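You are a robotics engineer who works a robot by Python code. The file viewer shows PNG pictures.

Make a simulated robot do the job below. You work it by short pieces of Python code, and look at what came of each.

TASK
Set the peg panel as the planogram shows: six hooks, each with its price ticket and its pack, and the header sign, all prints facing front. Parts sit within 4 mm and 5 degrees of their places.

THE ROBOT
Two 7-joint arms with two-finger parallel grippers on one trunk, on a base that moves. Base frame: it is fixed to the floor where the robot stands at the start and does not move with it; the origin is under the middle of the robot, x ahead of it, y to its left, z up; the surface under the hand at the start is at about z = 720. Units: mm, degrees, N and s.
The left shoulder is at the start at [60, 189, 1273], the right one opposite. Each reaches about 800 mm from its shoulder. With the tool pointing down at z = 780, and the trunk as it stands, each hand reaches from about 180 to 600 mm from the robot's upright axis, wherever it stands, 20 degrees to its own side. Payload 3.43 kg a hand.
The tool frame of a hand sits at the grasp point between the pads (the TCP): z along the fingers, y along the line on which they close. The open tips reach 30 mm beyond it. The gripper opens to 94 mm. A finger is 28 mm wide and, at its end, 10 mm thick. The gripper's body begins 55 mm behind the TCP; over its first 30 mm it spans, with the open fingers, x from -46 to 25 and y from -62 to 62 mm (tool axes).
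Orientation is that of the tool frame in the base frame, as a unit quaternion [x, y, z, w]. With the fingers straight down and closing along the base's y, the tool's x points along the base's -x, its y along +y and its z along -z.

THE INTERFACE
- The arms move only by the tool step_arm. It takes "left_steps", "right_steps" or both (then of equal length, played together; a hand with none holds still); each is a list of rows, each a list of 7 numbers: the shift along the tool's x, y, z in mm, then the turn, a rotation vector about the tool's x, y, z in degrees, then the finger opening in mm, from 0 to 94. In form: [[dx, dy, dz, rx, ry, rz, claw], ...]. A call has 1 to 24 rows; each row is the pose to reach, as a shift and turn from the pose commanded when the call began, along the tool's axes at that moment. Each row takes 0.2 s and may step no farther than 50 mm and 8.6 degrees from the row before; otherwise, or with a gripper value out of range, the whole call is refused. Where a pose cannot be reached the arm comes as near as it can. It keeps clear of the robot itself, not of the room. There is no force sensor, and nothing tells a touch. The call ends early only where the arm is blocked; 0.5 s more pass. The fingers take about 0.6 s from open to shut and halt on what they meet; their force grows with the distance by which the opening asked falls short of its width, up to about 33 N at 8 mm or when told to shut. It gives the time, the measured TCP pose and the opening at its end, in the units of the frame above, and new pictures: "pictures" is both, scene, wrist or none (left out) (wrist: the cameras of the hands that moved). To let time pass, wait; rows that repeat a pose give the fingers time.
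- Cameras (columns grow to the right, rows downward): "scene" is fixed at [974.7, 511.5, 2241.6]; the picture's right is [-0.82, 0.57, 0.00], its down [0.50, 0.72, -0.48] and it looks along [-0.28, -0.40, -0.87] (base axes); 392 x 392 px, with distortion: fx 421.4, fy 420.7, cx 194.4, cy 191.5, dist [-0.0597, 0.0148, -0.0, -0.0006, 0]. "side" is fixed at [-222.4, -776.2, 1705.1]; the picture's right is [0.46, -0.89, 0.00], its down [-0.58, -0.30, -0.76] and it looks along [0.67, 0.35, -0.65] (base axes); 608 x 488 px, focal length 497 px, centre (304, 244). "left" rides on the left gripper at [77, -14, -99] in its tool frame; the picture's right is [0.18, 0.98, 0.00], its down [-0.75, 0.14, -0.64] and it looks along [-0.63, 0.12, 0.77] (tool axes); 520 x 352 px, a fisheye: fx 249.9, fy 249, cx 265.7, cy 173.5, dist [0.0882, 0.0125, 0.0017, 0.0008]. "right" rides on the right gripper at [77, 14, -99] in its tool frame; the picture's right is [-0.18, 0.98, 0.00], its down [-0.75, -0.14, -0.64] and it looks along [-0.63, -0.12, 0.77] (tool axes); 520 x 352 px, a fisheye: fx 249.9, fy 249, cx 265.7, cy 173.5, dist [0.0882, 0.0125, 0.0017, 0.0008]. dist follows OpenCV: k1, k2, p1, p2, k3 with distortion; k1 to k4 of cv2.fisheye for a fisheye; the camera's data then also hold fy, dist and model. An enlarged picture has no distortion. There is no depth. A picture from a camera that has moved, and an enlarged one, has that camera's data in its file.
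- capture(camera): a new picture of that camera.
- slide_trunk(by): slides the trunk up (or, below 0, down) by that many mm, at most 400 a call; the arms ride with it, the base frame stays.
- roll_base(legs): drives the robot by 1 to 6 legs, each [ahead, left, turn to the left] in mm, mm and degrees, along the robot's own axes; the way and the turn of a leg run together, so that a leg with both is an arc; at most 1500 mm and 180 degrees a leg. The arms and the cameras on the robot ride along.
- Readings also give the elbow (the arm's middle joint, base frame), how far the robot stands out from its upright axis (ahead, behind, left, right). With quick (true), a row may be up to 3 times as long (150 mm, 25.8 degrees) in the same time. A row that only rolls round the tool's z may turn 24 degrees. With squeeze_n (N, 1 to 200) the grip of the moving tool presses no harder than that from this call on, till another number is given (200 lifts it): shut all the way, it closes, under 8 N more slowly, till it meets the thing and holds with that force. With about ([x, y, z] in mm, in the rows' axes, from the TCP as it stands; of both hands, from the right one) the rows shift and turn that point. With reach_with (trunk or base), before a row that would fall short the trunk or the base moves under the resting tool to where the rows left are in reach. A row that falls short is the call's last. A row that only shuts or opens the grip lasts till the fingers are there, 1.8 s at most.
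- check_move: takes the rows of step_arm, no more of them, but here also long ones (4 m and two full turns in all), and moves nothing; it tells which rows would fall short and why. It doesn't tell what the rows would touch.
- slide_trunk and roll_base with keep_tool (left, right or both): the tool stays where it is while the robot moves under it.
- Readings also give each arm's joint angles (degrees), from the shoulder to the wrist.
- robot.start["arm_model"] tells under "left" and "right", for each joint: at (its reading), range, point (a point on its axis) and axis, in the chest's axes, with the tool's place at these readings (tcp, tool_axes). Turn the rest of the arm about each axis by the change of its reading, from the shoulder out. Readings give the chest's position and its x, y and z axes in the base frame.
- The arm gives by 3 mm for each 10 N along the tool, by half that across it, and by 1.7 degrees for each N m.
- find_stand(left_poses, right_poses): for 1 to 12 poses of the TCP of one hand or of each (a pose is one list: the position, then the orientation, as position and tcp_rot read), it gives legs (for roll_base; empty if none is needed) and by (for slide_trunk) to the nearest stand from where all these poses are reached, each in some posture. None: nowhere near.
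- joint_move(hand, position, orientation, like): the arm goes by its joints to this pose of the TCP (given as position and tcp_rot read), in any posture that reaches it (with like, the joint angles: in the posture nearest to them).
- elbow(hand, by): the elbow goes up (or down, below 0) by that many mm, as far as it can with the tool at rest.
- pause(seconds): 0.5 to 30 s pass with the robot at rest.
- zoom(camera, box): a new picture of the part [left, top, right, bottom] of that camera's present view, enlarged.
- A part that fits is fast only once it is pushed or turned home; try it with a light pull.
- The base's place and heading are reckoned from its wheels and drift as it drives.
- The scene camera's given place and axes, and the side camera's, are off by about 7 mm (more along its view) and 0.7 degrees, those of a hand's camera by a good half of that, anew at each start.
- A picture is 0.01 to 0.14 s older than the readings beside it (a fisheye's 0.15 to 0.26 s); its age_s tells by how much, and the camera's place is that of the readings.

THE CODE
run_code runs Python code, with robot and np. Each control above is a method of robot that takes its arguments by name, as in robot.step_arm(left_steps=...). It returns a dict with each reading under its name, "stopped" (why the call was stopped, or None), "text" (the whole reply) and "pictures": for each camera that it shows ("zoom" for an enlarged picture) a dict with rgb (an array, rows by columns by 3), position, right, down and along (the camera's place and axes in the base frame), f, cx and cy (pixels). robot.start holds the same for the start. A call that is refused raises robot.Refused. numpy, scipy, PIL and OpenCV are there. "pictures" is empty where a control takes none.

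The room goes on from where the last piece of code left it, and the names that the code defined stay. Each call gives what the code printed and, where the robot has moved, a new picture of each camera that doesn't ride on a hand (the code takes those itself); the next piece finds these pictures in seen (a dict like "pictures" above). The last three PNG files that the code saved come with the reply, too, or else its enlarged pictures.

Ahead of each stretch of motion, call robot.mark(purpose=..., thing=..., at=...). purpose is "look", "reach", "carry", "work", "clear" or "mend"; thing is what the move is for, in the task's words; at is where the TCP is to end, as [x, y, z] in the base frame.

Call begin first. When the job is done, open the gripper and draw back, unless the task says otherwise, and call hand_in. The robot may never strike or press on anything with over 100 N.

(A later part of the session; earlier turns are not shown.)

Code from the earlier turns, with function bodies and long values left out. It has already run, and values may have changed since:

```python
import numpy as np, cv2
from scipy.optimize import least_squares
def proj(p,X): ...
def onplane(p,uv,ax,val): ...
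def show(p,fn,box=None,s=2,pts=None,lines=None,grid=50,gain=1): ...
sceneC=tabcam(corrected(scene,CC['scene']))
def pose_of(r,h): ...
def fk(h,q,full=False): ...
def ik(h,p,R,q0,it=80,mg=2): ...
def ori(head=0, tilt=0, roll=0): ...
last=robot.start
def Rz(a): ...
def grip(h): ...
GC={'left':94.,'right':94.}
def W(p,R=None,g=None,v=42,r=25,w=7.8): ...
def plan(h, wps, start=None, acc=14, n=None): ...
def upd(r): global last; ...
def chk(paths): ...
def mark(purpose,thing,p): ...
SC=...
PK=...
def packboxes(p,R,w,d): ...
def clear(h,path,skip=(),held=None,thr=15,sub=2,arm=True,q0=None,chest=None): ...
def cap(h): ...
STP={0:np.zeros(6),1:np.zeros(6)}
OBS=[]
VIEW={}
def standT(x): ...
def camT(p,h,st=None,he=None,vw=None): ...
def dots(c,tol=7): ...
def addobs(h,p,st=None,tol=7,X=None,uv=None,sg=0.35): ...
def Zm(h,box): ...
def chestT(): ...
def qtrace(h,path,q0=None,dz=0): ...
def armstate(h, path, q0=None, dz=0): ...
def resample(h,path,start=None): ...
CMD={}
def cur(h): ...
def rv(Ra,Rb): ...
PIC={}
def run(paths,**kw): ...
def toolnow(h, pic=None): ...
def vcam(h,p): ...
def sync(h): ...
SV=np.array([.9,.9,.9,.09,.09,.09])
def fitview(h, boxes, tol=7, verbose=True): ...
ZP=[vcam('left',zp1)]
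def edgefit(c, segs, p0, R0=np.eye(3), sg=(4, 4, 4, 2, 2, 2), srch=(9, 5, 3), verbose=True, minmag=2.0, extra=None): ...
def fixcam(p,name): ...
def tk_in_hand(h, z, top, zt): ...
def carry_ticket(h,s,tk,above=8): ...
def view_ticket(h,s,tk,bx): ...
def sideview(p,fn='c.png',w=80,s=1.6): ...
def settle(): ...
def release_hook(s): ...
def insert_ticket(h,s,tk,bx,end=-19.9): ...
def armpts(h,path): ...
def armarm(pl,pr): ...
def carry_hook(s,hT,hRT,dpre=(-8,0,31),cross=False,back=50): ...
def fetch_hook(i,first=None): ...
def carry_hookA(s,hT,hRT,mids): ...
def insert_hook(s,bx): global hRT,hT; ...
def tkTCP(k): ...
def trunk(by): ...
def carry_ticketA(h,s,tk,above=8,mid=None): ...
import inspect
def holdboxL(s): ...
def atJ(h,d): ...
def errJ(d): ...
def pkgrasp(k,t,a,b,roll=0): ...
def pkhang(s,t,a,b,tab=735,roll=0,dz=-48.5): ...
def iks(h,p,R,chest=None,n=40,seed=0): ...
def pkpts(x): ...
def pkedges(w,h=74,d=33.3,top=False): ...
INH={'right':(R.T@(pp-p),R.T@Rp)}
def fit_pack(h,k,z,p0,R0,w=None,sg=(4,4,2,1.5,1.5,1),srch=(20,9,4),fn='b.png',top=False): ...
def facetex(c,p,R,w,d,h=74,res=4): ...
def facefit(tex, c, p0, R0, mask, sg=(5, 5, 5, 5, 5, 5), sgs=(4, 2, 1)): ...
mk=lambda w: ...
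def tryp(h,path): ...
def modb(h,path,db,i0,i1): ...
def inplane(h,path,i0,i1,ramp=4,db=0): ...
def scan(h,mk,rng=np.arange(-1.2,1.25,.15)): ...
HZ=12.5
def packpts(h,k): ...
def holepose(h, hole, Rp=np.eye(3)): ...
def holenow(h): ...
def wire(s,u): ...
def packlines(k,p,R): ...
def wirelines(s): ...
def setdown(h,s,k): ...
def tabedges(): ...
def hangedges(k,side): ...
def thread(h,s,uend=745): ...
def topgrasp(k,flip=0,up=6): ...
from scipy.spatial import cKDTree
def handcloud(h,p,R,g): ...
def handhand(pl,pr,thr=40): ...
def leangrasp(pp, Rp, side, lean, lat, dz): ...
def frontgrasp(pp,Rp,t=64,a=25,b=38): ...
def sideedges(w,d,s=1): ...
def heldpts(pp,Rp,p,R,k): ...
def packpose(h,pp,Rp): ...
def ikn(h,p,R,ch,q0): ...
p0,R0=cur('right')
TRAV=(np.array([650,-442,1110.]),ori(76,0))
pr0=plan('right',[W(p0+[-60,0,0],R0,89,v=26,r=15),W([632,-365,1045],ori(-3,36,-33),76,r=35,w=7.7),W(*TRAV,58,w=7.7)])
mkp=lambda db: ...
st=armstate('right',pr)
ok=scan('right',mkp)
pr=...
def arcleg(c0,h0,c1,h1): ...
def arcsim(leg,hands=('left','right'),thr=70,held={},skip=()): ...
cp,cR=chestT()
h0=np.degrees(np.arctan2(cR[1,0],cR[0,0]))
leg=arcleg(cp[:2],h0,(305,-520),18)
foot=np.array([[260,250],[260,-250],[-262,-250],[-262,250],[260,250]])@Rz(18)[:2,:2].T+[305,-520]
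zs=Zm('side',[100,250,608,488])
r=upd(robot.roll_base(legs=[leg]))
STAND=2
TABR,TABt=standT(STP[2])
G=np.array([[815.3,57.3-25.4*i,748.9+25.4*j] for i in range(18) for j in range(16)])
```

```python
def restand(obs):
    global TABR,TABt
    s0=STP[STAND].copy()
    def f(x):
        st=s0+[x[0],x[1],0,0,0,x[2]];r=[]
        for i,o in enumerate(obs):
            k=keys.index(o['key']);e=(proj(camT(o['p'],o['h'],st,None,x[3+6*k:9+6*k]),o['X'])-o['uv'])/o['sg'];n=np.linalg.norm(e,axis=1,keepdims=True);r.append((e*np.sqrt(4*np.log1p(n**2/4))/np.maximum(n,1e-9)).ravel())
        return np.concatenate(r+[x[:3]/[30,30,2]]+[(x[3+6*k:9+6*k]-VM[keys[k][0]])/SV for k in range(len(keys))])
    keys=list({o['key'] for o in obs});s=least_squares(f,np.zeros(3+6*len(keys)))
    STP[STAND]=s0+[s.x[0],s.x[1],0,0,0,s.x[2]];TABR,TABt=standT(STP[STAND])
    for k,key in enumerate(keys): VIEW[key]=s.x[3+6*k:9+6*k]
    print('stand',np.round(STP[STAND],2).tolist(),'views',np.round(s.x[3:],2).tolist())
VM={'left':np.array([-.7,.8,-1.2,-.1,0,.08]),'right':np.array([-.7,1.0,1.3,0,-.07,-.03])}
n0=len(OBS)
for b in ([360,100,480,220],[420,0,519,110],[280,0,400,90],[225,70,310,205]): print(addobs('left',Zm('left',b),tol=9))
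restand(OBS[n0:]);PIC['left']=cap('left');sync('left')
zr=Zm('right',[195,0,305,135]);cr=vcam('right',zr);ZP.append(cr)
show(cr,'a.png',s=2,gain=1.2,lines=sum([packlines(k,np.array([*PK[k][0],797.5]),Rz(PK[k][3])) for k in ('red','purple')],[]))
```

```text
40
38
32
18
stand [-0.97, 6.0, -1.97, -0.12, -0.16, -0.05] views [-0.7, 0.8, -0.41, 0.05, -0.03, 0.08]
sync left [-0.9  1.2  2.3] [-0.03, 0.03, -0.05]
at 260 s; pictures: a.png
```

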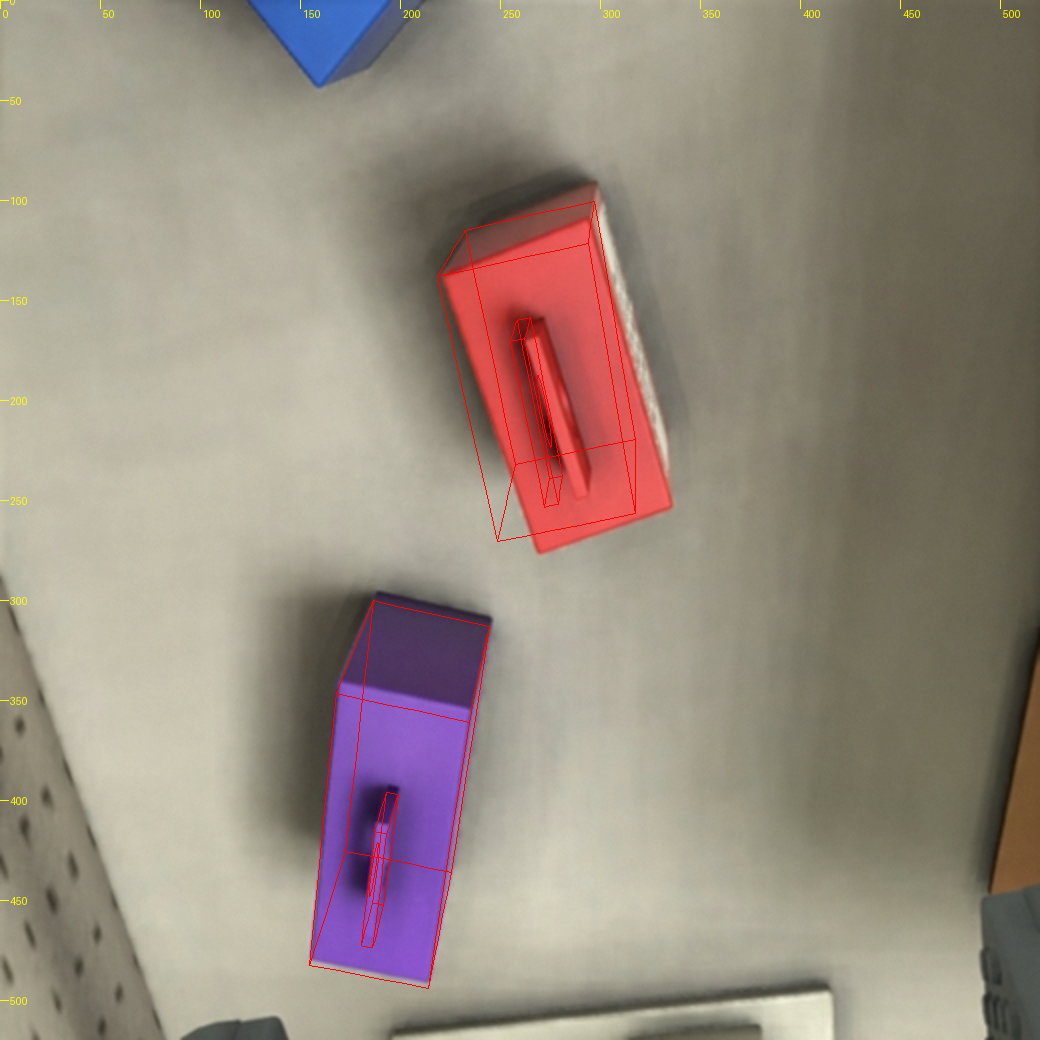

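```python
def topfit(c,uv,hd0,z=797.5):
    X=np.array([onplane(c,q,2,z) for q in uv])[:,:2];cen=X.mean(0);L=(X-cen)@Rz(hd0)[:2,:2];sg=np.sign(L)
    s=least_squares(lambda x:((sg*[x[3]/2,x[2]/2])@Rz(x[4])[:2,:2].T+x[:2]-X).ravel(),[*cen,60,33,hd0]);x=s.x
    print('centre',np.round(x[:2],1),'w',round(x[2],1),'d',round(x[3],1),'heading',round(x[4],1),'res',np.round(np.abs(s.fun).max(),2));return ((round(x[0],1),round(x[1],1)),round(x[2],1),round(x[3],1),round(x[4],1))
PK['red']=topfit(cr,[(221,137),(294,109.5),(336,253),(269,276.5)],8)
PK['purple']=topfit(cr,[(170,341),(235.5,355),(214.5,490.5),(155,479)],161)
print(onplane(cr,(160,43),2,797.5),(np.array([[-17,43.5],[17,43.5],[17,-43.5],[-17,-43.5]])@Rz(-145)[:2,:2].T+PK['blue'][0]).round(1))
for k in ('red','purple'): SC['pk_'+k]=packboxes(np.array([*PK[k][0],797.5]),Rz(PK[k][3]),*PK[k][1:3])
show(ZP[3],'a.png',s=2,gain=1.2,lines=sum([packlines(k,np.array([*PK[k][0],797.5]),Rz(PK[k][3])) for k in ('red','purple','blue')],[]))
```

```text
centre [ 816.  -614.3] w 58.8 d 33.0 heading 11.5 res 0.21
centre [ 877.3 -515.8] w 78.3 d 33.1 heading 160.8 res 0.18
[ 856.2 -674.5  797.5] [[ 908.7 -739. ]
 [ 880.8 -758.5]
 [ 830.9 -687.2]
 [ 858.8 -667.7]]
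at 260 s; pictures: a.png
```

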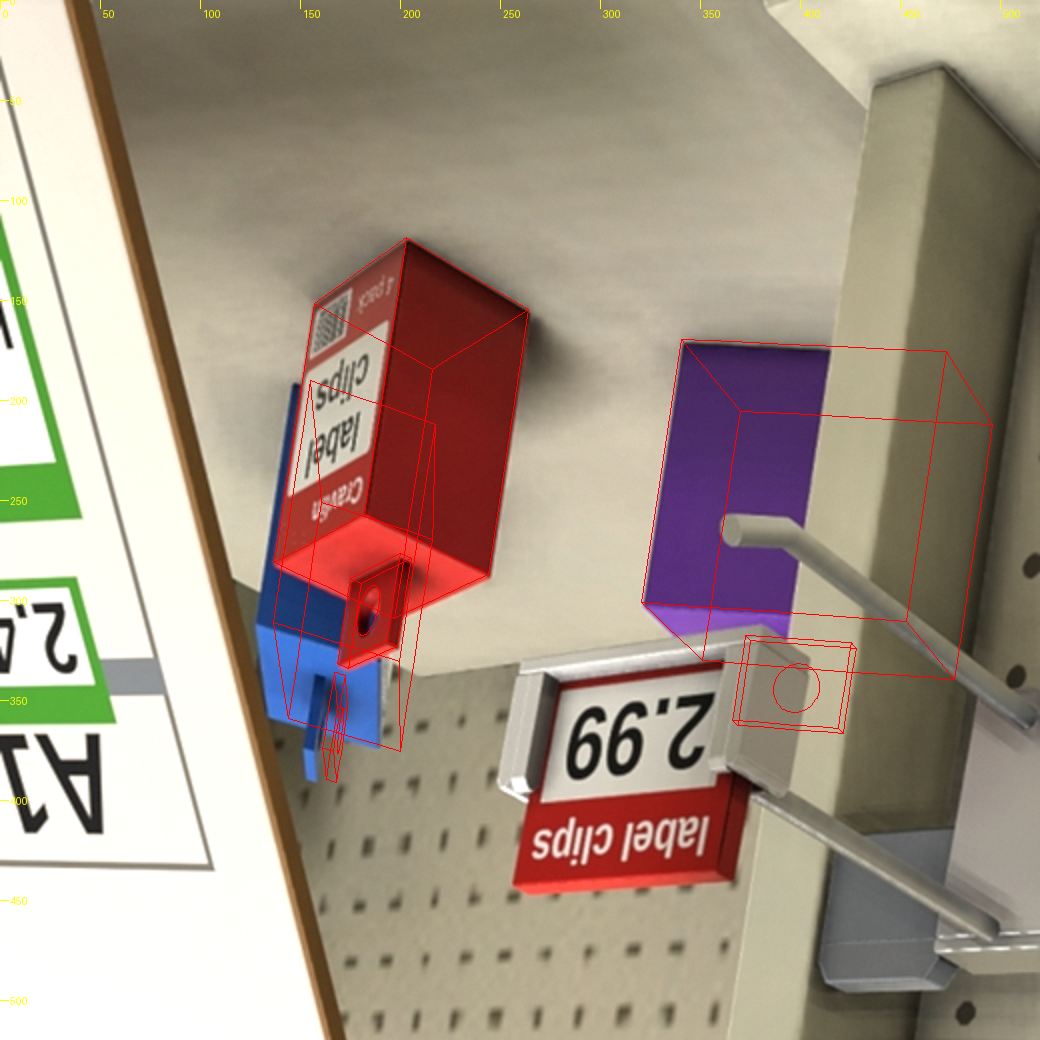

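```python
def chestclear(h,path,q0=None):
    cp,cR=chestT();q=np.array(last[h+'_joint angles']) if q0 is None else q0;out=[]
    yy=np.linspace(-260,260,53);F=np.array([[160-25*(y/190)**2-dx,y,z] for y in yy for z in np.linspace(-195,-95,6) for dx in (0,30,60)]);T=cKDTree(F)
    for p,R,g in path:
        q,e=ik(h,cR.T@(p-cp),cR.T@R,q,it=30);tcp,_,pts,_=fk(h,q,True)
        out.append(min(T.query(np.linspace(pts[a],pts[b],8))[0].min()-r for a,b,r in ((3,4,55),(4,5,46),(5,6,42))))
    print(h,'to chest',np.round(out).astype(int).tolist());return min(out)
PK['blue']=((866.5,-719.5),87,33.3,-145);SC['pk_blue']=packboxes(np.array([866.5,-719.5,797.5]),Rz(-145),87,33.3)
print([np.round(onplane(camT(PIC['right'],'right'),q,2,z)) for q,z in (((320,110),727),((336,1),727),((389,119),727),((368,150),993),((408,1),993))])
PH=(np.array([742,-548,1112.]),Rz(-40))
def topg(k,up=6):
    (u,v),w,d,hd=PK[k];return np.array([u,v,797.5+up]),ori(hd+90,0)
PIC['right']=cap('right');sync('right')
pg,Rg=topg('red')
pr=plan('right',[W(pg+[0,0,110],Rg,56,r=40),W(pg+[0,0,35],Rg,54,v=32,r=0),W(pg,Rg,52,v=15)])
pLg,RLg=frontgrasp(*PH,64,25.5,39);preL=pLg-PH[1][:,0]*60+[0,0,3]
pl=plan('left',[W([640,-420,1068],ori(-32,56),72,v=26,r=30),W(preL,RLg,80,v=22)])
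print(len(pl),len(pr));clear('left',pl,thr=45);clear('right',pr,thr=45);chestclear('left',pl);handhand(pl,pr,80);armarm(pl,pr);chk({'left':pl,'right':pr})
```

```text
[array([ 704., -454.,  727.]), array([ 673., -664.,  727.]), array([ 546., -421.,  727.]), array([ 702., -537.,  993.]), array([ 681., -678.,  993.])]
sync right [-1.6 -0.  -1.2] [0.13, 0.04, 0.08]
10 12
left clear: {('fing', 'hkA6'): (45.0, 0.5)} | ik err 0.0 q [-31.0, 18.0, 67.0, 97.0, -26.0, -65.0, -1.0]
right clear: {('fing', 'pk_red'): (9.5, 11), ('fing', 'pk_purple'): (40.2, 11), ('body', 'pk_red'): (37.0, 11)} | ik err 0.0 q [9.0, 76.0, 31.0, 57.0, -0.0, 16.0, -92.0]
left to chest [53, 50, 46, 44, 43, 44, 48, 52, 57, 59]
left-right hands {}
arm to arm (axes) [351, 330, 308, 289, 269, 251, 231, 207, 185, 175, 173, 172]
check: 12 rows; every row is in reach
at 260 s; pictures: scene, side
```

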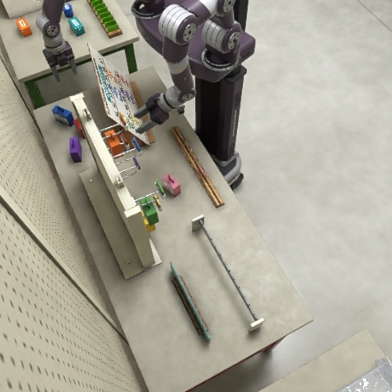

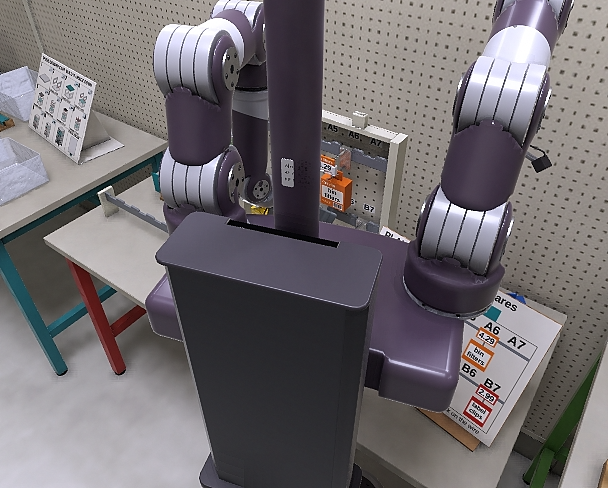

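```python
mark('reach','red pack',pg)
if run({'left':pl,'right':pr}):
    settle();PIC['right']=cap('right');zr=Zm('right',[180,10,360,190]);cr=vcam('right',zr);(u,v),w,d,hd=PK['red']
    pp,Rp=edgefit(cr,sideedges(w,d,-1),np.array([u,v,797.5]),Rz(hd),sg=(4,4,3,.5,.5,2),srch=(22,9,3));p,R=toolnow('right');print('in tool',R.T@(pp-p),rv(R.T@Rp,Rg.T@Rz(hd)))
    show(cr,'a.png',s=2,gain=1.2,lines=packlines('red',pp,Rp))
```

```text
["left joints allow a turn about the tool's z of: [180.0, -170.0]", "right joints allow a turn about the tool's z of: [260.0, -80.0]"]
left cmd [ 676.5 -493.  1076. ] | read [ 0.7 -1.  -0.7] [0.09, -0.03, -0.02] | cam [ 0.1 -1.2  1.6] [0.16, -0.07, -0.01] | grip 80.2 q [-32, 17, 66, 98, -26, -65, -1]
right cmd [ 816.  -614.3  803.5] | read [1.9 0.6 0.7] [-0.1, 0.04, 0.05] | cam [ 1.6  0.3 -0.3] [-0.02, -0.04, 0.08] | grip 52.0 q [8, 76, 31, 57, -1, 16, -92]
t 264.0 chest [ 305.3 -518.1 1303.5]
fit [ 817.2 -616.4  796.9] d [1.18, -2.07, -0.58, 0.49, -0.11, -0.06] sd [0.01, 0.04, 0.08, 0.07, 0.04, 0.05] n 236 inl 0.95
in tool [2.2 0.9 6.3] [0.17, -0.49, 0.14]
at 264 s; pictures: scene, side, a.png
```

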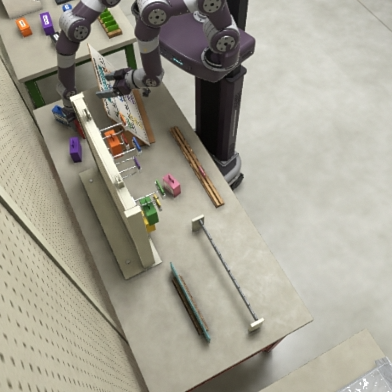

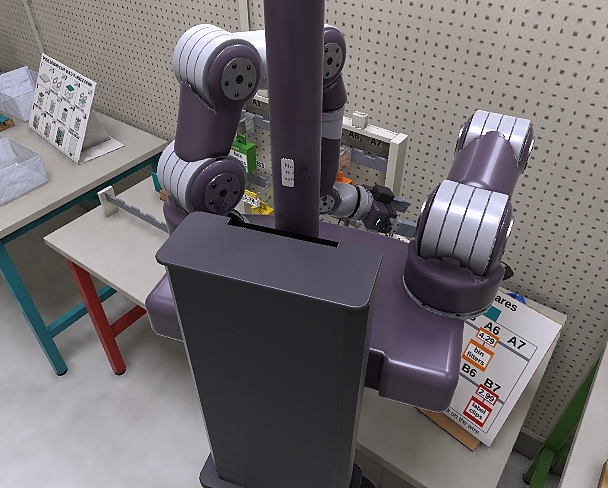

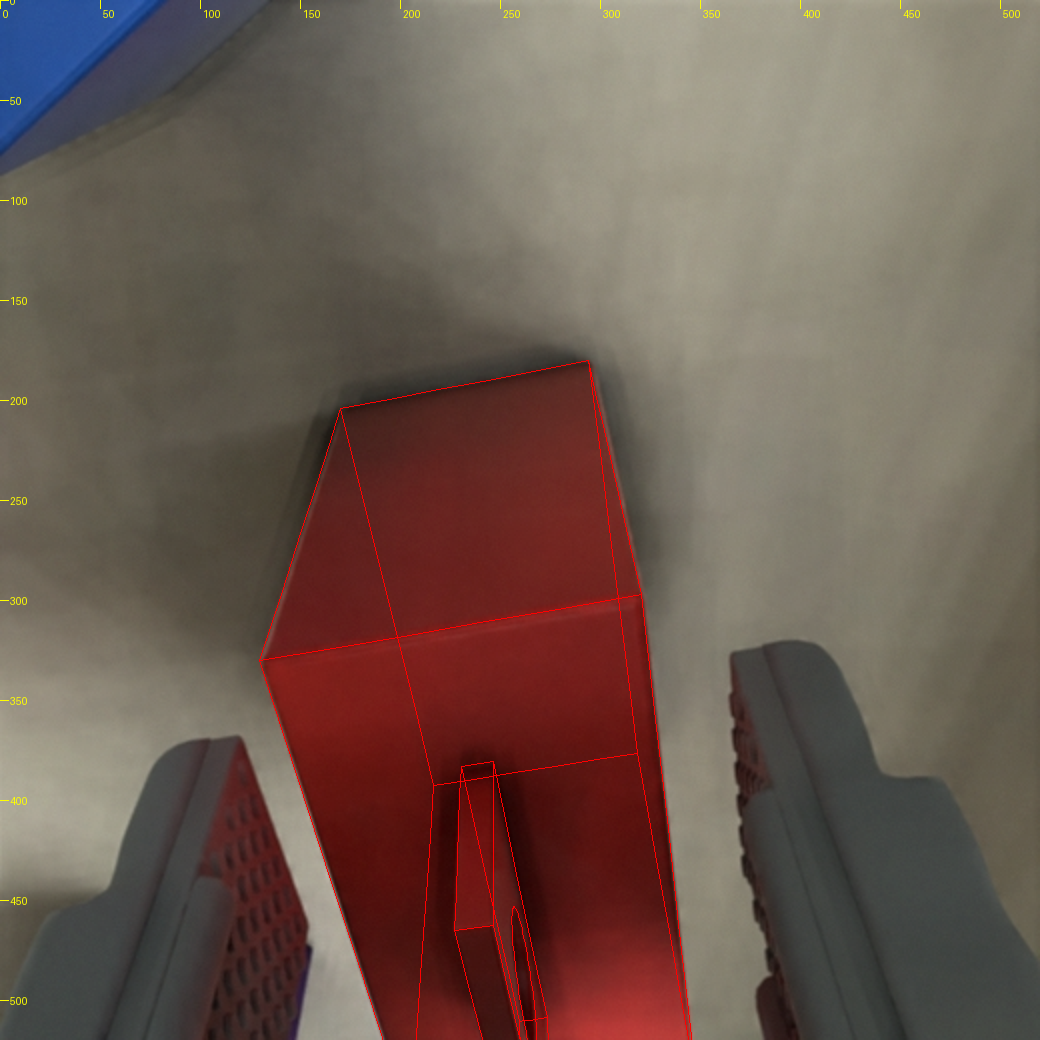

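```python
off=R.T@(pp-p);INH['right']=(np.array([off[0],0,off[2]]),Rg.T@Rz(hd));sync('right')
ZP.append(vcam('right',Zm('right',[100,0,260,120])))
def to_handover(k,via):
    p0,R0=cur('right');pe,Re=packpose('right',*PH)
    return plan('right',[W(p0+[0,0,60],R0,v=24,r=25)]+via+[W(pe,Re,v=26)])
run({'right':[(*cur('right'),20.)]},squeeze_n=15)
pr=to_handover('red',[W([805,-608,1090],ori(70,0),v=44,r=45)])
ll=[(*cur('left'),80.)];print(len(pr));clear('right',pr[2:],skip=('pk_red',),held=packpts('right','red'),thr=50);handhand(ll,pr,80);armarm(ll,pr);r=chk({'right':pr})
if 'every row' in r['text'] and 28<grip('right')<38:
    mark('carry','red pack to the left hand',pr[-1][0]);run({'right':pr});settle()
    PIC['left']=cap('left');show(camT(PIC['left'],'left'),'a.png',s=2,gain=1.2,lines=packlines('red',*PH))
```

```text
sync right [ 1.6  0.3 -0.3] [-0.02, -0.04, 0.08]
right cmd [ 817.6 -614.   803.2] | read [0.5 0.6 1.3] [-0.09, 0.08, -0.11] | cam [0.2 0.3 0.4] [-0.06, 0.09, -0.03] | grip 32.8 q [8, 76, 31, 57, -1, 16, -91]
t 266.1 chest [ 305.3 -518.1 1303.5]
14
right clear: {('held', 'pk_blue'): (36.0, 0), ('held', 'pk_purple'): (42.0, 0.5), ('held', 'plano'): (46.0, 10)} | ik err 0.0 q [-5.0, 15.0, 33.0, 101.0, -0.0, 31.0, -27.0]
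left-right hands {('fing', 'fing'): (42.2, 13), ('body', 'body'): (74.0, 13)}
arm to arm (axes) [174, 176, 180, 184, 183, 180, 178, 175, 167, 154, 136, 115, 100, 95]
check: 14 rows; every row is in reach
right cmd [ 743.4 -546.3 1118.3] | read [ 1.4 -0.6  0.2] [0.12, 0.16, -0.27] | cam [ 1.4 -1.2  0.4] [-0.03, 0.25, -0.25] | grip 32.6 q [-4, 15, 33, 101, 0, 31, -27]
t 269.3 chest [ 306.2 -517.4 1302.3]
at 270 s; pictures: scene, side, a.png
```

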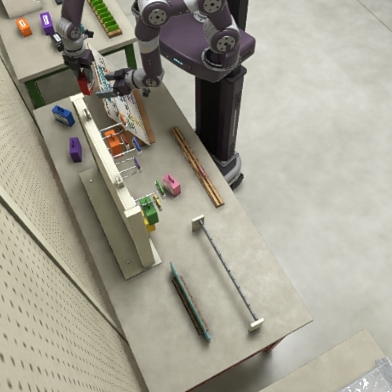

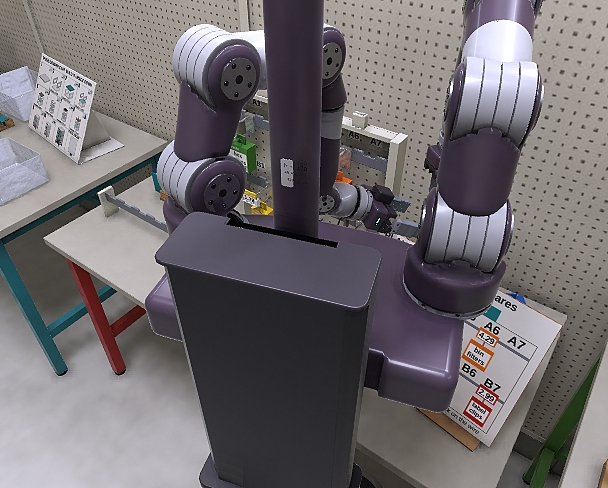

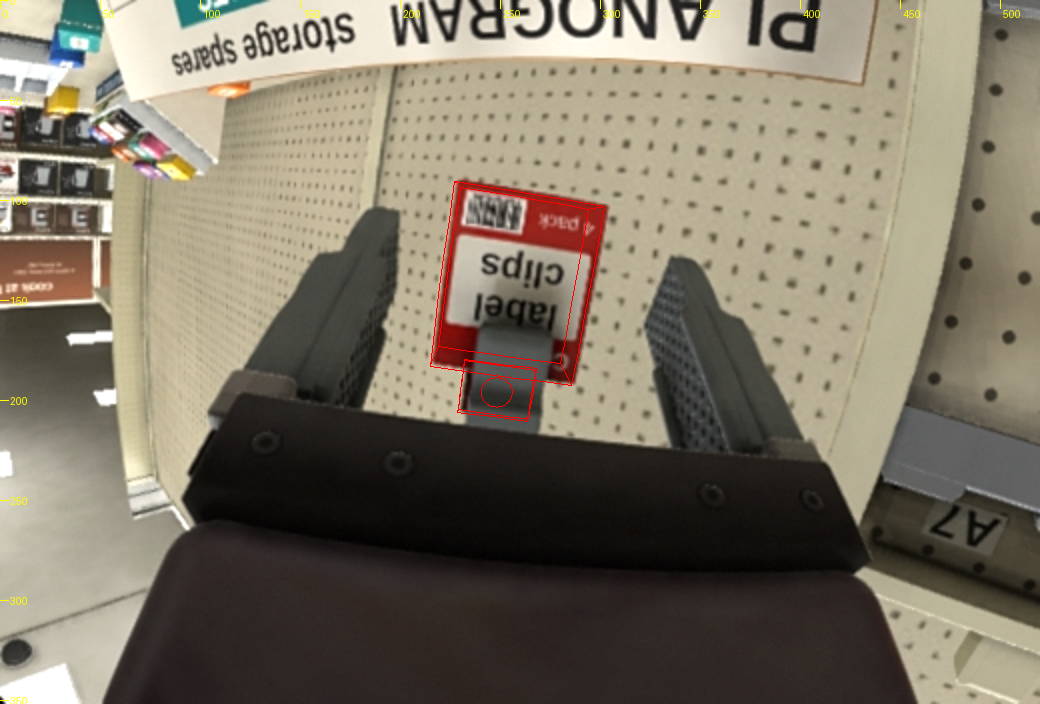

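```python
def see_pack(h,k,p0,R0,box,sg,fn='a.png',srch=(12,6,3),w=None,top=False):
    w=PK[k][1] if w is None else w;PIC[h]=cap(h);c=vcam(h,Zm(h,box));pp,Rp=edgefit(c,pkedges(w,74,PK[k][2],top),p0,R0,sg=sg,srch=srch)
    p,R=toolnow(h);off=R.T@(pp-p);print('pack in tool',off,'turn',rv(Rp,R0));show(c,fn,s=2,gain=1.2,lines=packlines(k,pp,Rp));return pp,Rp,off,R.T@Rp
def take(k,tol=2.2):
    h='left';w=PK[k][1];go=min(w+19,94)
    pp,Rp,off,Rr=see_pack(h,k,*PH,[175,70,335,230],(2,3,3,1.5,1,1));sync(h)
    pg,Rg=frontgrasp(pp,Rp,64,25.5,39);pa=plan(h,[W(pg,Rg,go,v=18)]);handhand(pa,[(*cur('right'),34.),(*cur('right'),50.)],30)
    if 'every row' not in chk({h:pa})['text']: return
    mark('reach',k+' pack, from the right hand',pg)
    if not run({h:pa}): return
    settle();PIC[h]=cap(h);p,R=toolnow(h)
    pp,Rp,off,Rr=see_pack(h,k,p+R@(Rg.T@(pp-pg)),R@Rg.T@Rp,[160,60,360,260],(1.5,2,1.5,1,1,1))
    if abs(off[1])>tol: print('off centre');return
    return close_take(k,off,Rr)
def close_take(k,off,Rr):
    h='left';w=PK[k][1];INH[h]=(off*[1,0,1],Rr);run({h:[(*cur(h),w-12)]},squeeze_n=15)
    if abs(grip(h)-w)<4: run({'right':[(*cur('right'),50.)]});return True
print(take('red'))
```

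```text
fit [ 740.9 -545.6 1111.2] d [-1.07, 2.41, -0.75, 0.25, 0.09, 0.06] sd [0.32, 0.14, 0.08, 0.2, 0.26, 0.83] n 171 inl 1.0
pack in tool [-67.6   0.1  59.8] turn [0.25, 0.09, 0.06]
sync left [0.5 0.9 0.7] [0.08, -0.07, 0.1]
left-right hands {('fing', 'fing'): (23.8, 4), ('body', 'fing'): (17.0, 4)}
check: 5 rows; every row is in reach
left cmd [ 721.3 -529.  1072.3] | read [-0.3 -1.  -0.6] [-0.2, -0.05, 0.05] | cam [ 1.2 -1.2 -0.2] [-0.12, -0.01, 0.01] | grip 78.0 q [-36, 24, 61, 88, -23, -58, 3]
t 271.1 chest [ 306.5 -517.7 1302.4]
fit [ 742.7 -547.6 1111.3] d [0.51, -1.33, -0.04, 0.14, -0.02, 0.03] sd [0.26, 0.1, 0.06, 0.13, 0.18, 0.79] n 171 inl 1.0
pack in tool [-46.7  -0.7   7. ] turn [0.14, -0.02, 0.03]
left cmd [ 721.3 -529.  1072.3] | read [ 1.6 -0.6 -0. ] [-0.11, 0.19, -0.19] | cam [ 0.4 -1.9 -0.1] [0.01, 0.23, -0.07] | grip 59.3 q [-36, 24, 61, 89, -23, -58, 3]
t 273.1 chest [ 306.3 -517.6 1302.4]
right cmd [ 743.4 -546.3 1118.3] | read [ 1.1 -0.3  0.3] [-0.12, -0.11, -0.27] | cam [ 0.7 -0.9 -0.3] [-0.06, -0.17, -0.33] | grip 49.7 q [-5, 14, 33, 102, -1, 31, -27]
t 274.0 chest [ 306.4 -517.6 1302.3]
True
at 274 s; pictures: scene, side, a.png
```

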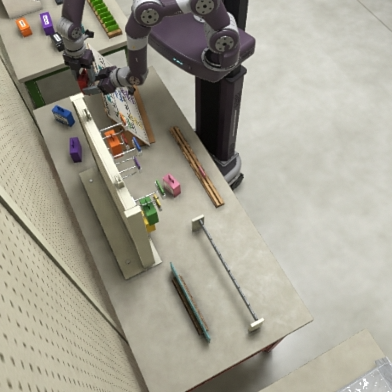

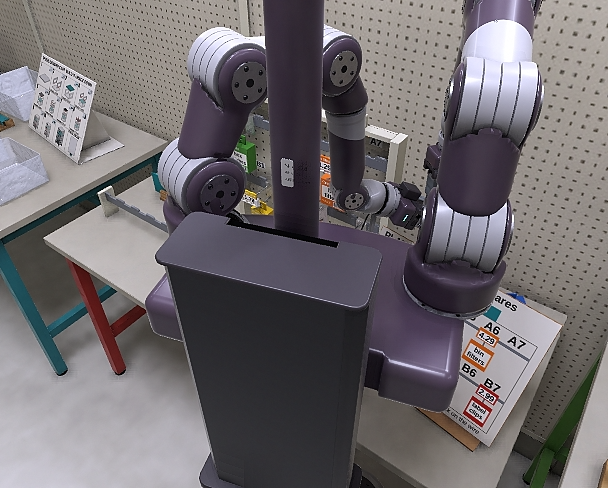

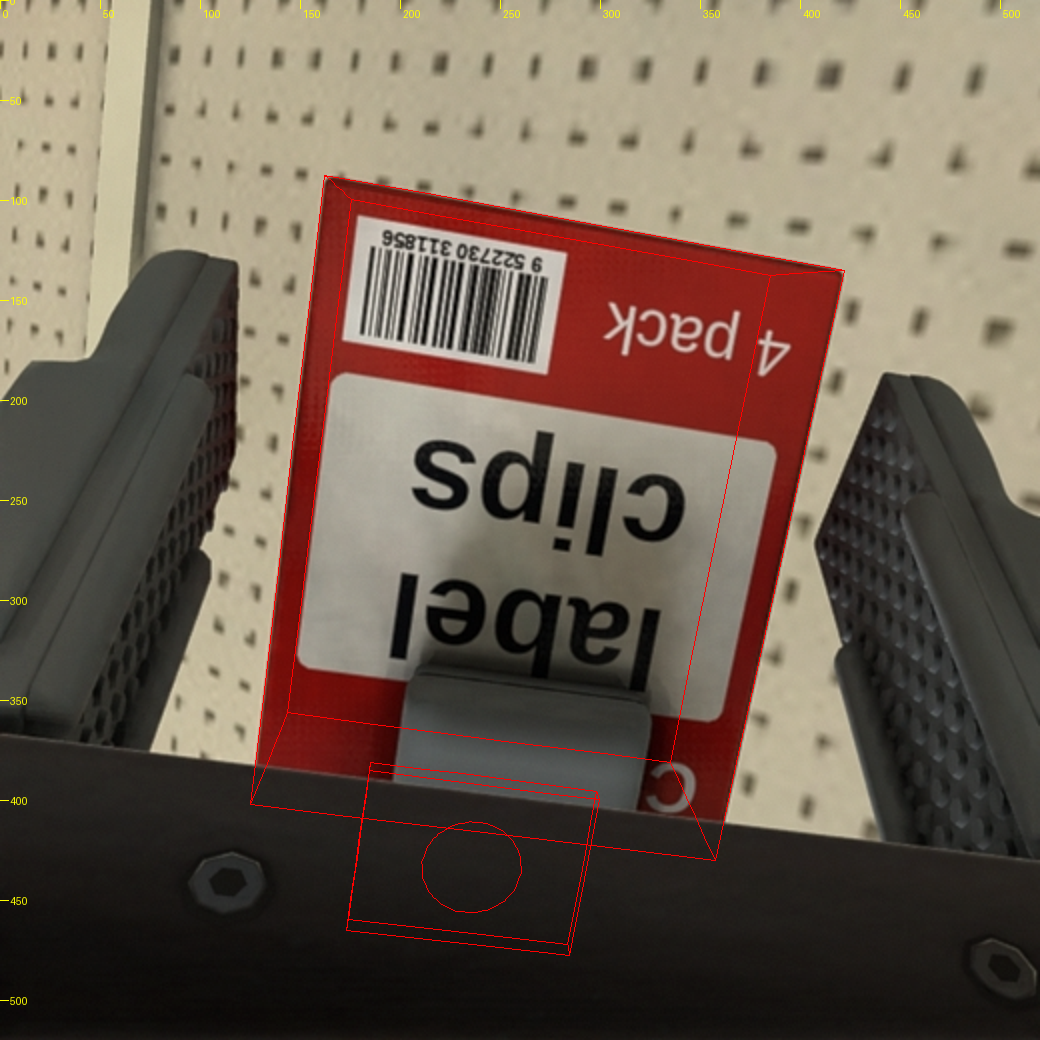

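```python
def to_pack(k,via):
    p0,R0=cur('right');pg,Rg=topg(k)
    return plan('right',[W(p0+[0,0,55],R0,52,v=26,r=12)]+via+[W(pg+[0,0,100],Rg,56,r=40,w=8.3),W(pg+[0,0,35],Rg,54,v=32,r=0),W(pg,Rg,52,v=15)])
pr=to_pack('purple',[W([815,-562,1160],ori(-25,0),54,r=40,w=8.3),W([872,-525,1040],ori(-80,0),56,r=40,w=8.3)])
pe,Re=holepose('left',wire('B7',684)+[0,0,-1.0]);p0,R0=cur('left')
pl=[(p0,R0,GC['left'])]*3+plan('left',[W([668,-440,1082],ori(-28,55),v=30,r=40),W([622,-330,1035],ori(-8,44),v=36,r=45),W([620,-332,905],ori(0,50),v=36,r=40),W(pe+[-28,0,2],Re,v=28,r=20),W(pe,Re,v=18)])
print(len(pl),len(pr));qtrace('right',pr);clear('left',pl,skip=('pk_red',),held=packpts('left','red'),thr=40);clear('right',pr,skip=('pk_red',),thr=45);chestclear('left',pl);handhand(pl,pr,60);armarm(pl,pr);chk({'left':pl,'right':pr})
```

```text
20 28
   0 [ 743. -546. 1127.] [ -5.  14.  32. 102.  -0.  32. -27.] 0.0
   1 [ 743. -546. 1149.] [ -5.  11.  31. 102.  -0.  36. -27.] 0.0
   2 [ 744. -546. 1171.] [ -5.   9.  29. 102.  -0.  40. -27.] 0.0
   3 [ 750. -548. 1172.] [ -4.  10.  28. 101.  -0.  40. -21.] 0.0
   4 [ 758. -549. 1171.] [ -3.  11.  28. 100.  -0.  41. -14.] 0.0
   5 [ 765. -551. 1169.] [-3. 13. 28. 98. -0. 41. -6.] 0.0
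   6 [ 773. -553. 1168.] [-2. 14. 27. 97. -0. 42.  1.] 0.0
   7 [ 781. -555. 1166.] [-1. 15. 27. 95. -0. 42.  9.] 0.0
   8 [ 789. -556. 1165.] [-1. 17. 27. 94. -0. 43. 16.] 0.0
   9 [ 797. -558. 1163.] [-0. 18. 26. 92. -0. 43. 24.] 0.0
   10 [ 804. -560. 1162.] [ 0. 19. 26. 91. -0. 44. 31.] 0.0
   11 [ 812. -561. 1159.] [ 1. 21. 25. 89. -0. 44. 39.] 0.0
   12 [ 820. -558. 1148.] [ 1. 24. 25. 87. -0. 44. 47.] 0.0
   13 [ 829. -553. 1131.] [ 1. 27. 26. 85. -0. 42. 56.] 0.0
   14 [ 837. -548. 1113.] [ 0. 31. 26. 82. -0. 42. 64.] 0.0
   15 [ 846. -542. 1095.] [-0. 34. 25. 79. -0. 41. 73.] 0.0
   16 [ 854. -537. 1078.] [-0. 38. 25. 76. -0. 40. 81.] 0.0
   17 [ 863. -531. 1060.] [-1. 42. 25. 73. -0. 40. 90.] 0.0
   18 [ 870. -526. 1038.] [-1. 46. 24. 70. -0. 39. 98.] 0.0
   19 [ 873. -523. 1006.] [ -1.  52.  24.  66.  -0.  38. 107.] 0.0
   20 [ 875. -520.  968.] [ -2.  58.  24.  62.  -0.  35. 115.] 0.0
   21 [ 876. -518.  930.] [ -2.  65.  24.  57.  -0.  34. 123.] 0.0
   22 [ 877. -516.  896.] [ -2.  71.  22.  52.  -0.  34. 128.] 0.0
   23 [ 877. -516.  865.] [ -2.  78.  21.  48.  -0.  34. 129.] 0.0
   24 [ 877. -516.  841.] [ -2.  84.  19.  43.  -0.  34. 129.] 0.0
   25 [ 877. -516.  826.] [ -2.  88.  17.  40.  -0.  35. 129.] 0.0
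   26 [ 877. -516.  811.] [ -2.  92.  15.  37.  -0.  36. 129.] 0.0
   27 [ 877. -516.  804.] [ -2.  94.  14.  35.  -0.  36. 129.] 0.0
left clear: {('held', 'hkA6'): (36.6, 10), ('held', 'tkB7'): (19.7, 13.5), ('held', 'hkB7'): (6.9, 19), ('fing', 'hkB7'): (36.7, 13.5), ('fing', 'tkB7'): (38.9, 12.5), ('fing', 'plano'): (36.0, 17)} | ik err 0.0 q [-24.0, 76.0, 72.0, 48.0, 6.0, -80.0, 2.0]
right clear: {('cam', 'panel'): (20.0, 17.5), ('fing', 'pk_purple'): (9.4, 27), ('body', 'pk_purple'): (37.0, 27)} | ik err 0.0 q [-2.0, 94.0, 14.0, 35.0, -0.0, 36.0, 129.0]
left to chest [83, 83, 83, 80, 74, 63, 55, 47, 41, 38, 36, 31, 24, 25, 30, 37, 40, 34, 38, 40]
left-right hands {('body', 'body'): (43.5, 0), ('body', 'fing'): (16.9, 0), ('fing', 'fing'): (9.5, 0)}
arm to arm (axes) [61, 81, 102, 108, 118, 139, 165, 197, 235, 274, 306, 302, 290, 284, 288, 301, 322, 322, 320, 318, 315, 301, 291, 286, 284, 283, 280, 278]
check: 28 rows; every row is in reach
at 274 s; pictures: scene, side
```

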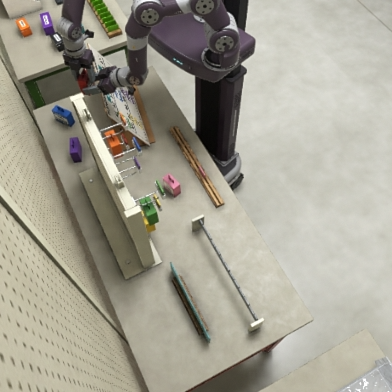

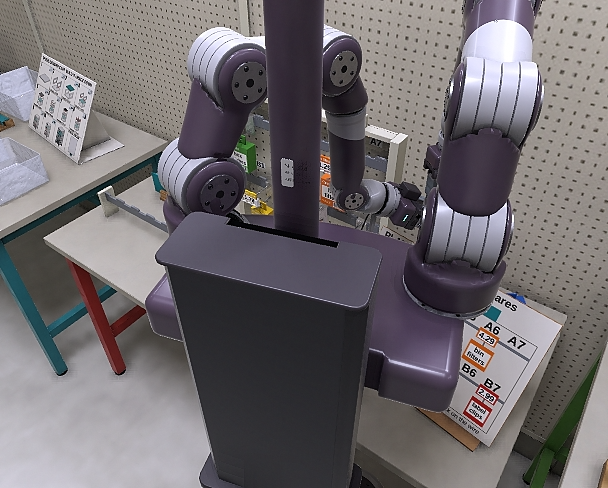

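```python
def to_pack(k,via,above=62):
    p0,R0=cur('right');pg,Rg=topg(k)
    return plan('right',[W(p0+[0,0,57],R0,52,v=30,r=12)]+via+[W(pg+[0,0,above],Rg,54,w=8.45)])
pr=to_pack('purple',[W([820,-570,1160],ori(-30,0),54,r=40,w=8.45),W([885,-548,1040],ori(-88,0),56,r=40,w=8.45)])
print(len(pl),len(pr));clear('right',pr,skip=('pk_red',),thr=45);r=chk({'left':pl,'right':pr})
if len(pr)<=24 and 'every row' in r['text']:
    mark('carry','red pack to the wire of B7 (right hand goes for the purple pack)',holepose('left',wire('B7',742))[0])
    run({'left':pl,'right':pr});settle();PIC['right']=cap('right');PIC['left']=cap('left')
    show(camT(PIC['left'],'left'),'a.png',s=2,gain=1.2);show(camT(PIC['right'],'right'),'b.png',s=2,gain=1.2,lines=packlines('purple',np.array([*PK['purple'][0],797.5]),Rz(PK['purple'][3])))
```

```text
20 25
right clear: {('cam', 'panel'): (42.1, 15.5), ('fing', 'pk_purple'): (29.1, 24)} | ik err 0.0 q [-2.0, 78.0, 20.0, 48.0, -0.0, 34.0, 129.0]
check: 25 rows; every row is in reach
at 274 s; pictures: scene, side
```

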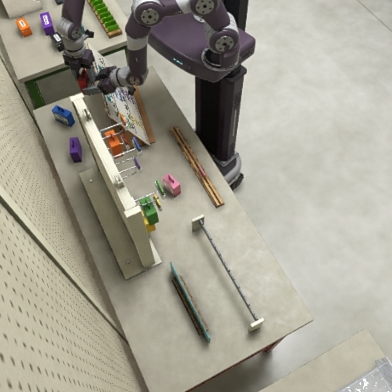

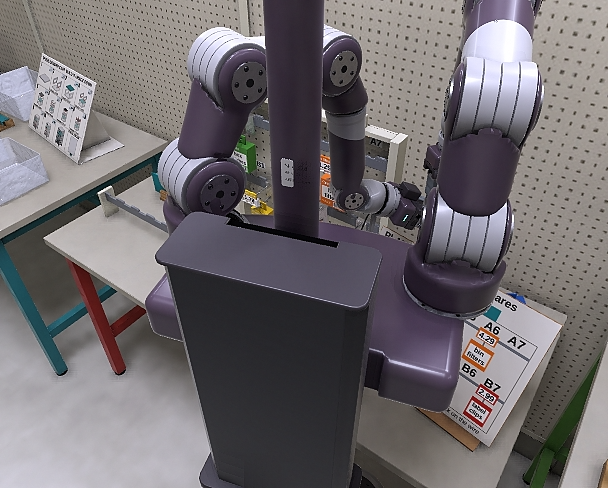

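```python
pr=to_pack('purple',[W([820,-570,1160],ori(-24,0),54,r=40,w=8.45),W([885,-548,1040],ori(-78,0),56,r=40,w=8.45)],above=75)
print(len(pl),len(pr));clear('right',pr,skip=('pk_red',),thr=45);r=chk({'left':pl,'right':pr})
if len(pr)<=24 and 'every row' in r['text']:
    mark('carry','red pack to the wire of B7 (right hand goes for the purple pack)',holepose('left',wire('B7',742))[0])
    run({'left':pl,'right':pr});settle();PIC['right']=cap('right');PIC['left']=cap('left')
    show(camT(PIC['left'],'left'),'a.png',s=2,gain=1.2);show(camT(PIC['right'],'right'),'b.png',s=2,gain=1.2,lines=packlines('purple',np.array([*PK['purple'][0],797.5]),Rz(PK['purple'][3])))
```

```text
20 24
right clear: {('cam', 'panel'): (40.7, 15.5), ('fing', 'pk_purple'): (37.1, 23)} | ik err 0.0 q [-2.0, 75.0, 21.0, 50.0, -0.0, 34.0, 129.0]
check: 24 rows; every row is in reach
["left joints allow a turn about the tool's z of: [170.0, -170.0]", "right joints allow a turn about the tool's z of: [40.0, -300.0]"]
left cmd [ 657.3 -337.3  829.4] | read [ 2.2  0.4 -2.1] [-0.07, 0.27, -0.4] | cam [ 1.5 -0.4 -0.4] [-0.12, 0.12, -0.35] | grip 58.0 q [-24, 76, 71, 48, 5, -80, 2]
right cmd [ 877.3 -515.8  878.5] | read [-0.7 -0.7  0.8] [0.11, -0.0, -0.14] | cam [ 0.1 -1.5  0. ] [0.04, 0.1, -0.03] | grip 53.9 q [-2, 74, 22, 50, 0, 33, 129]
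t 279.2 chest [ 307.  -516.6 1302.1]
at 280 s; pictures: scene, side, a.png, b.png
```

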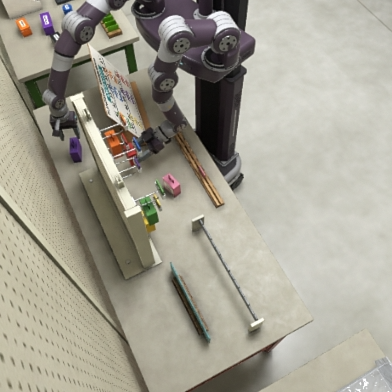

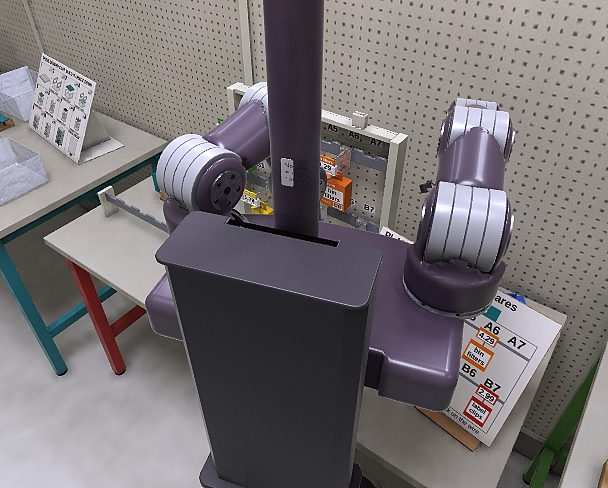

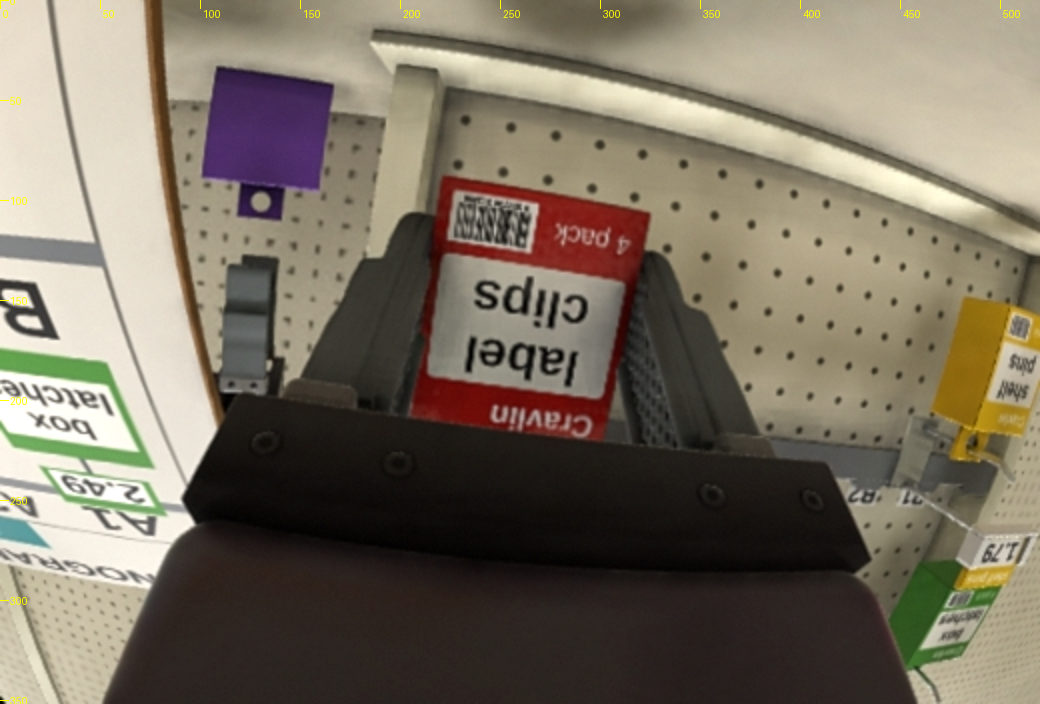

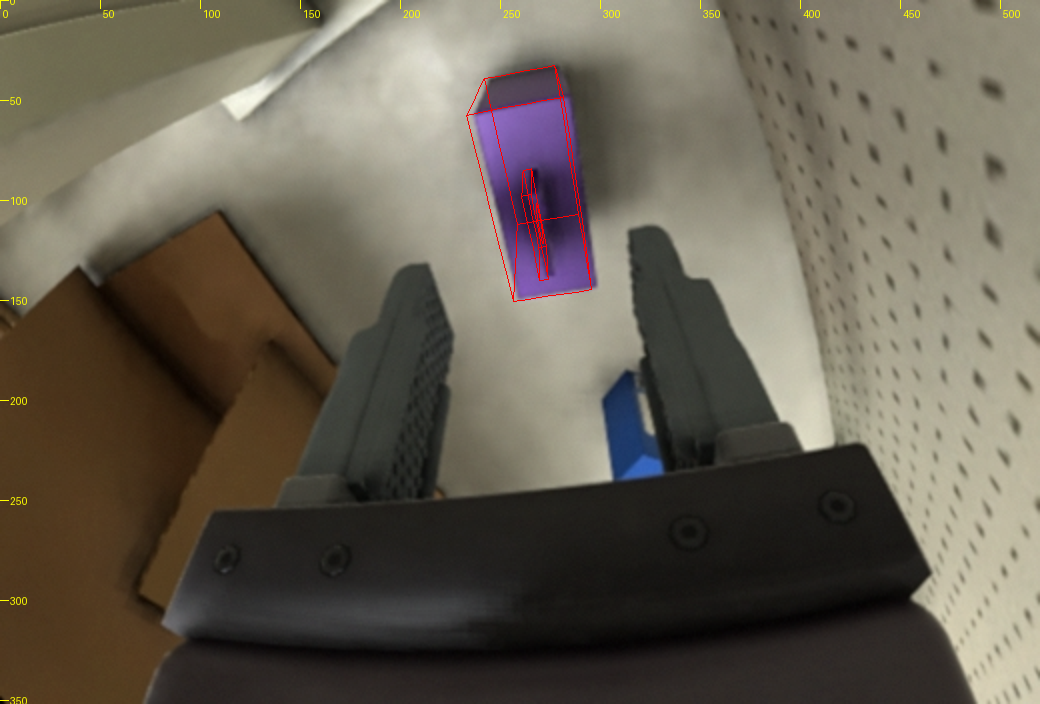

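```python
BXL=[[330,70,460,220],[215,40,340,110]]
def check_inhand(k,s,bx=BXL):
    h='left';fitview(h,bx);p,R=toolnow(h);o,Rr=INH[h]
    pp,Rp,off,Rr2=see_pack(h,k,p+R@o,R@Rr,[160,60,360,260],(1,1,1,1,1,1),w=PK[k][1]-0.6,srch=(9,5,3));print('was',o)
    INH[h]=((off+o)/2,Rr2);hn,Rn=holenow(h);print('hole',hn,rv(Rn,np.eye(3)),'tip',wire(s,705.9))
check_inhand('red','B7')
def refit_top(k,box=[195,15,335,165],fn='b.png'):
    PIC['right']=cap('right');cr=vcam('right',Zm('right',box));(u,v),w,d,hd=PK[k]
    pp,Rp=edgefit(cr,sideedges(w,d,-1),np.array([u,v,797.5]),Rz(hd),sg=(4,4,1.5,.3,.3,2),srch=(22,9,3));show(cr,fn,s=2,gain=1.2,lines=packlines(k,pp,Rp))
    hd2=float(np.degrees(np.arctan2(Rp[1,0],Rp[0,0])));PK[k]=((pp[0],pp[1]),w,d,hd2);print(PK[k]);sync('right');return pp
ppr=refit_top('purple')
zs=Zm('scene',[90,115,170,195]);cs=fixcam(zs,'scene');hn,Rn=holenow('left');show(cs,'c.png',s=2.4,lines=packlines('red',hn-Rn@[0,0,HZ],Rn)+wirelines('B7'))
```

```text
left dots [54, 12] inl 66 med 0.11 view [-1.55, 1.43, 0.06, -0.09, 0.1, 0.12] sd [0.13, 0.12, 0.18] 
   tool [ 657.4 -335.8  828.8] - cmd [ 0.   1.4 -0.6] [-0.21, 0.24, -0.23]
fit [ 684.9 -336.1  867.1] d [0.72, -0.35, -0.63, -0.14, 0.3, -1.07] sd [0.28, 0.16, 0.07, 0.06, 0.27, 0.82] n 170 inl 0.77
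pack in tool [-46.5  -0.3   7.9] turn [-0.14, 0.3, -1.07]
was [-46.7  -0.    7. ]
hole [ 684.7 -335.8  879.9] [-0.35, 0.54, -1.3] tip [ 705.9 -337.2  881.9]
fit [ 879.5 -517.1  796.8] d [2.19, -1.29, -0.66, 0.35, -0.26, -0.04] sd [0.02, 0.03, 0.09, 0.05, 0.05, 0.05] n 301 inl 0.93
((np.float64(879.4895850194159), np.float64(-517.0936822648309)), np.float64(78.3), np.float64(33.1), 160.76321052464843)
sync right [-0.7 -0.7 -0.7] [0.07, 0.01, -0.02]
at 280 s; pictures: a.png, b.png, c.png
```

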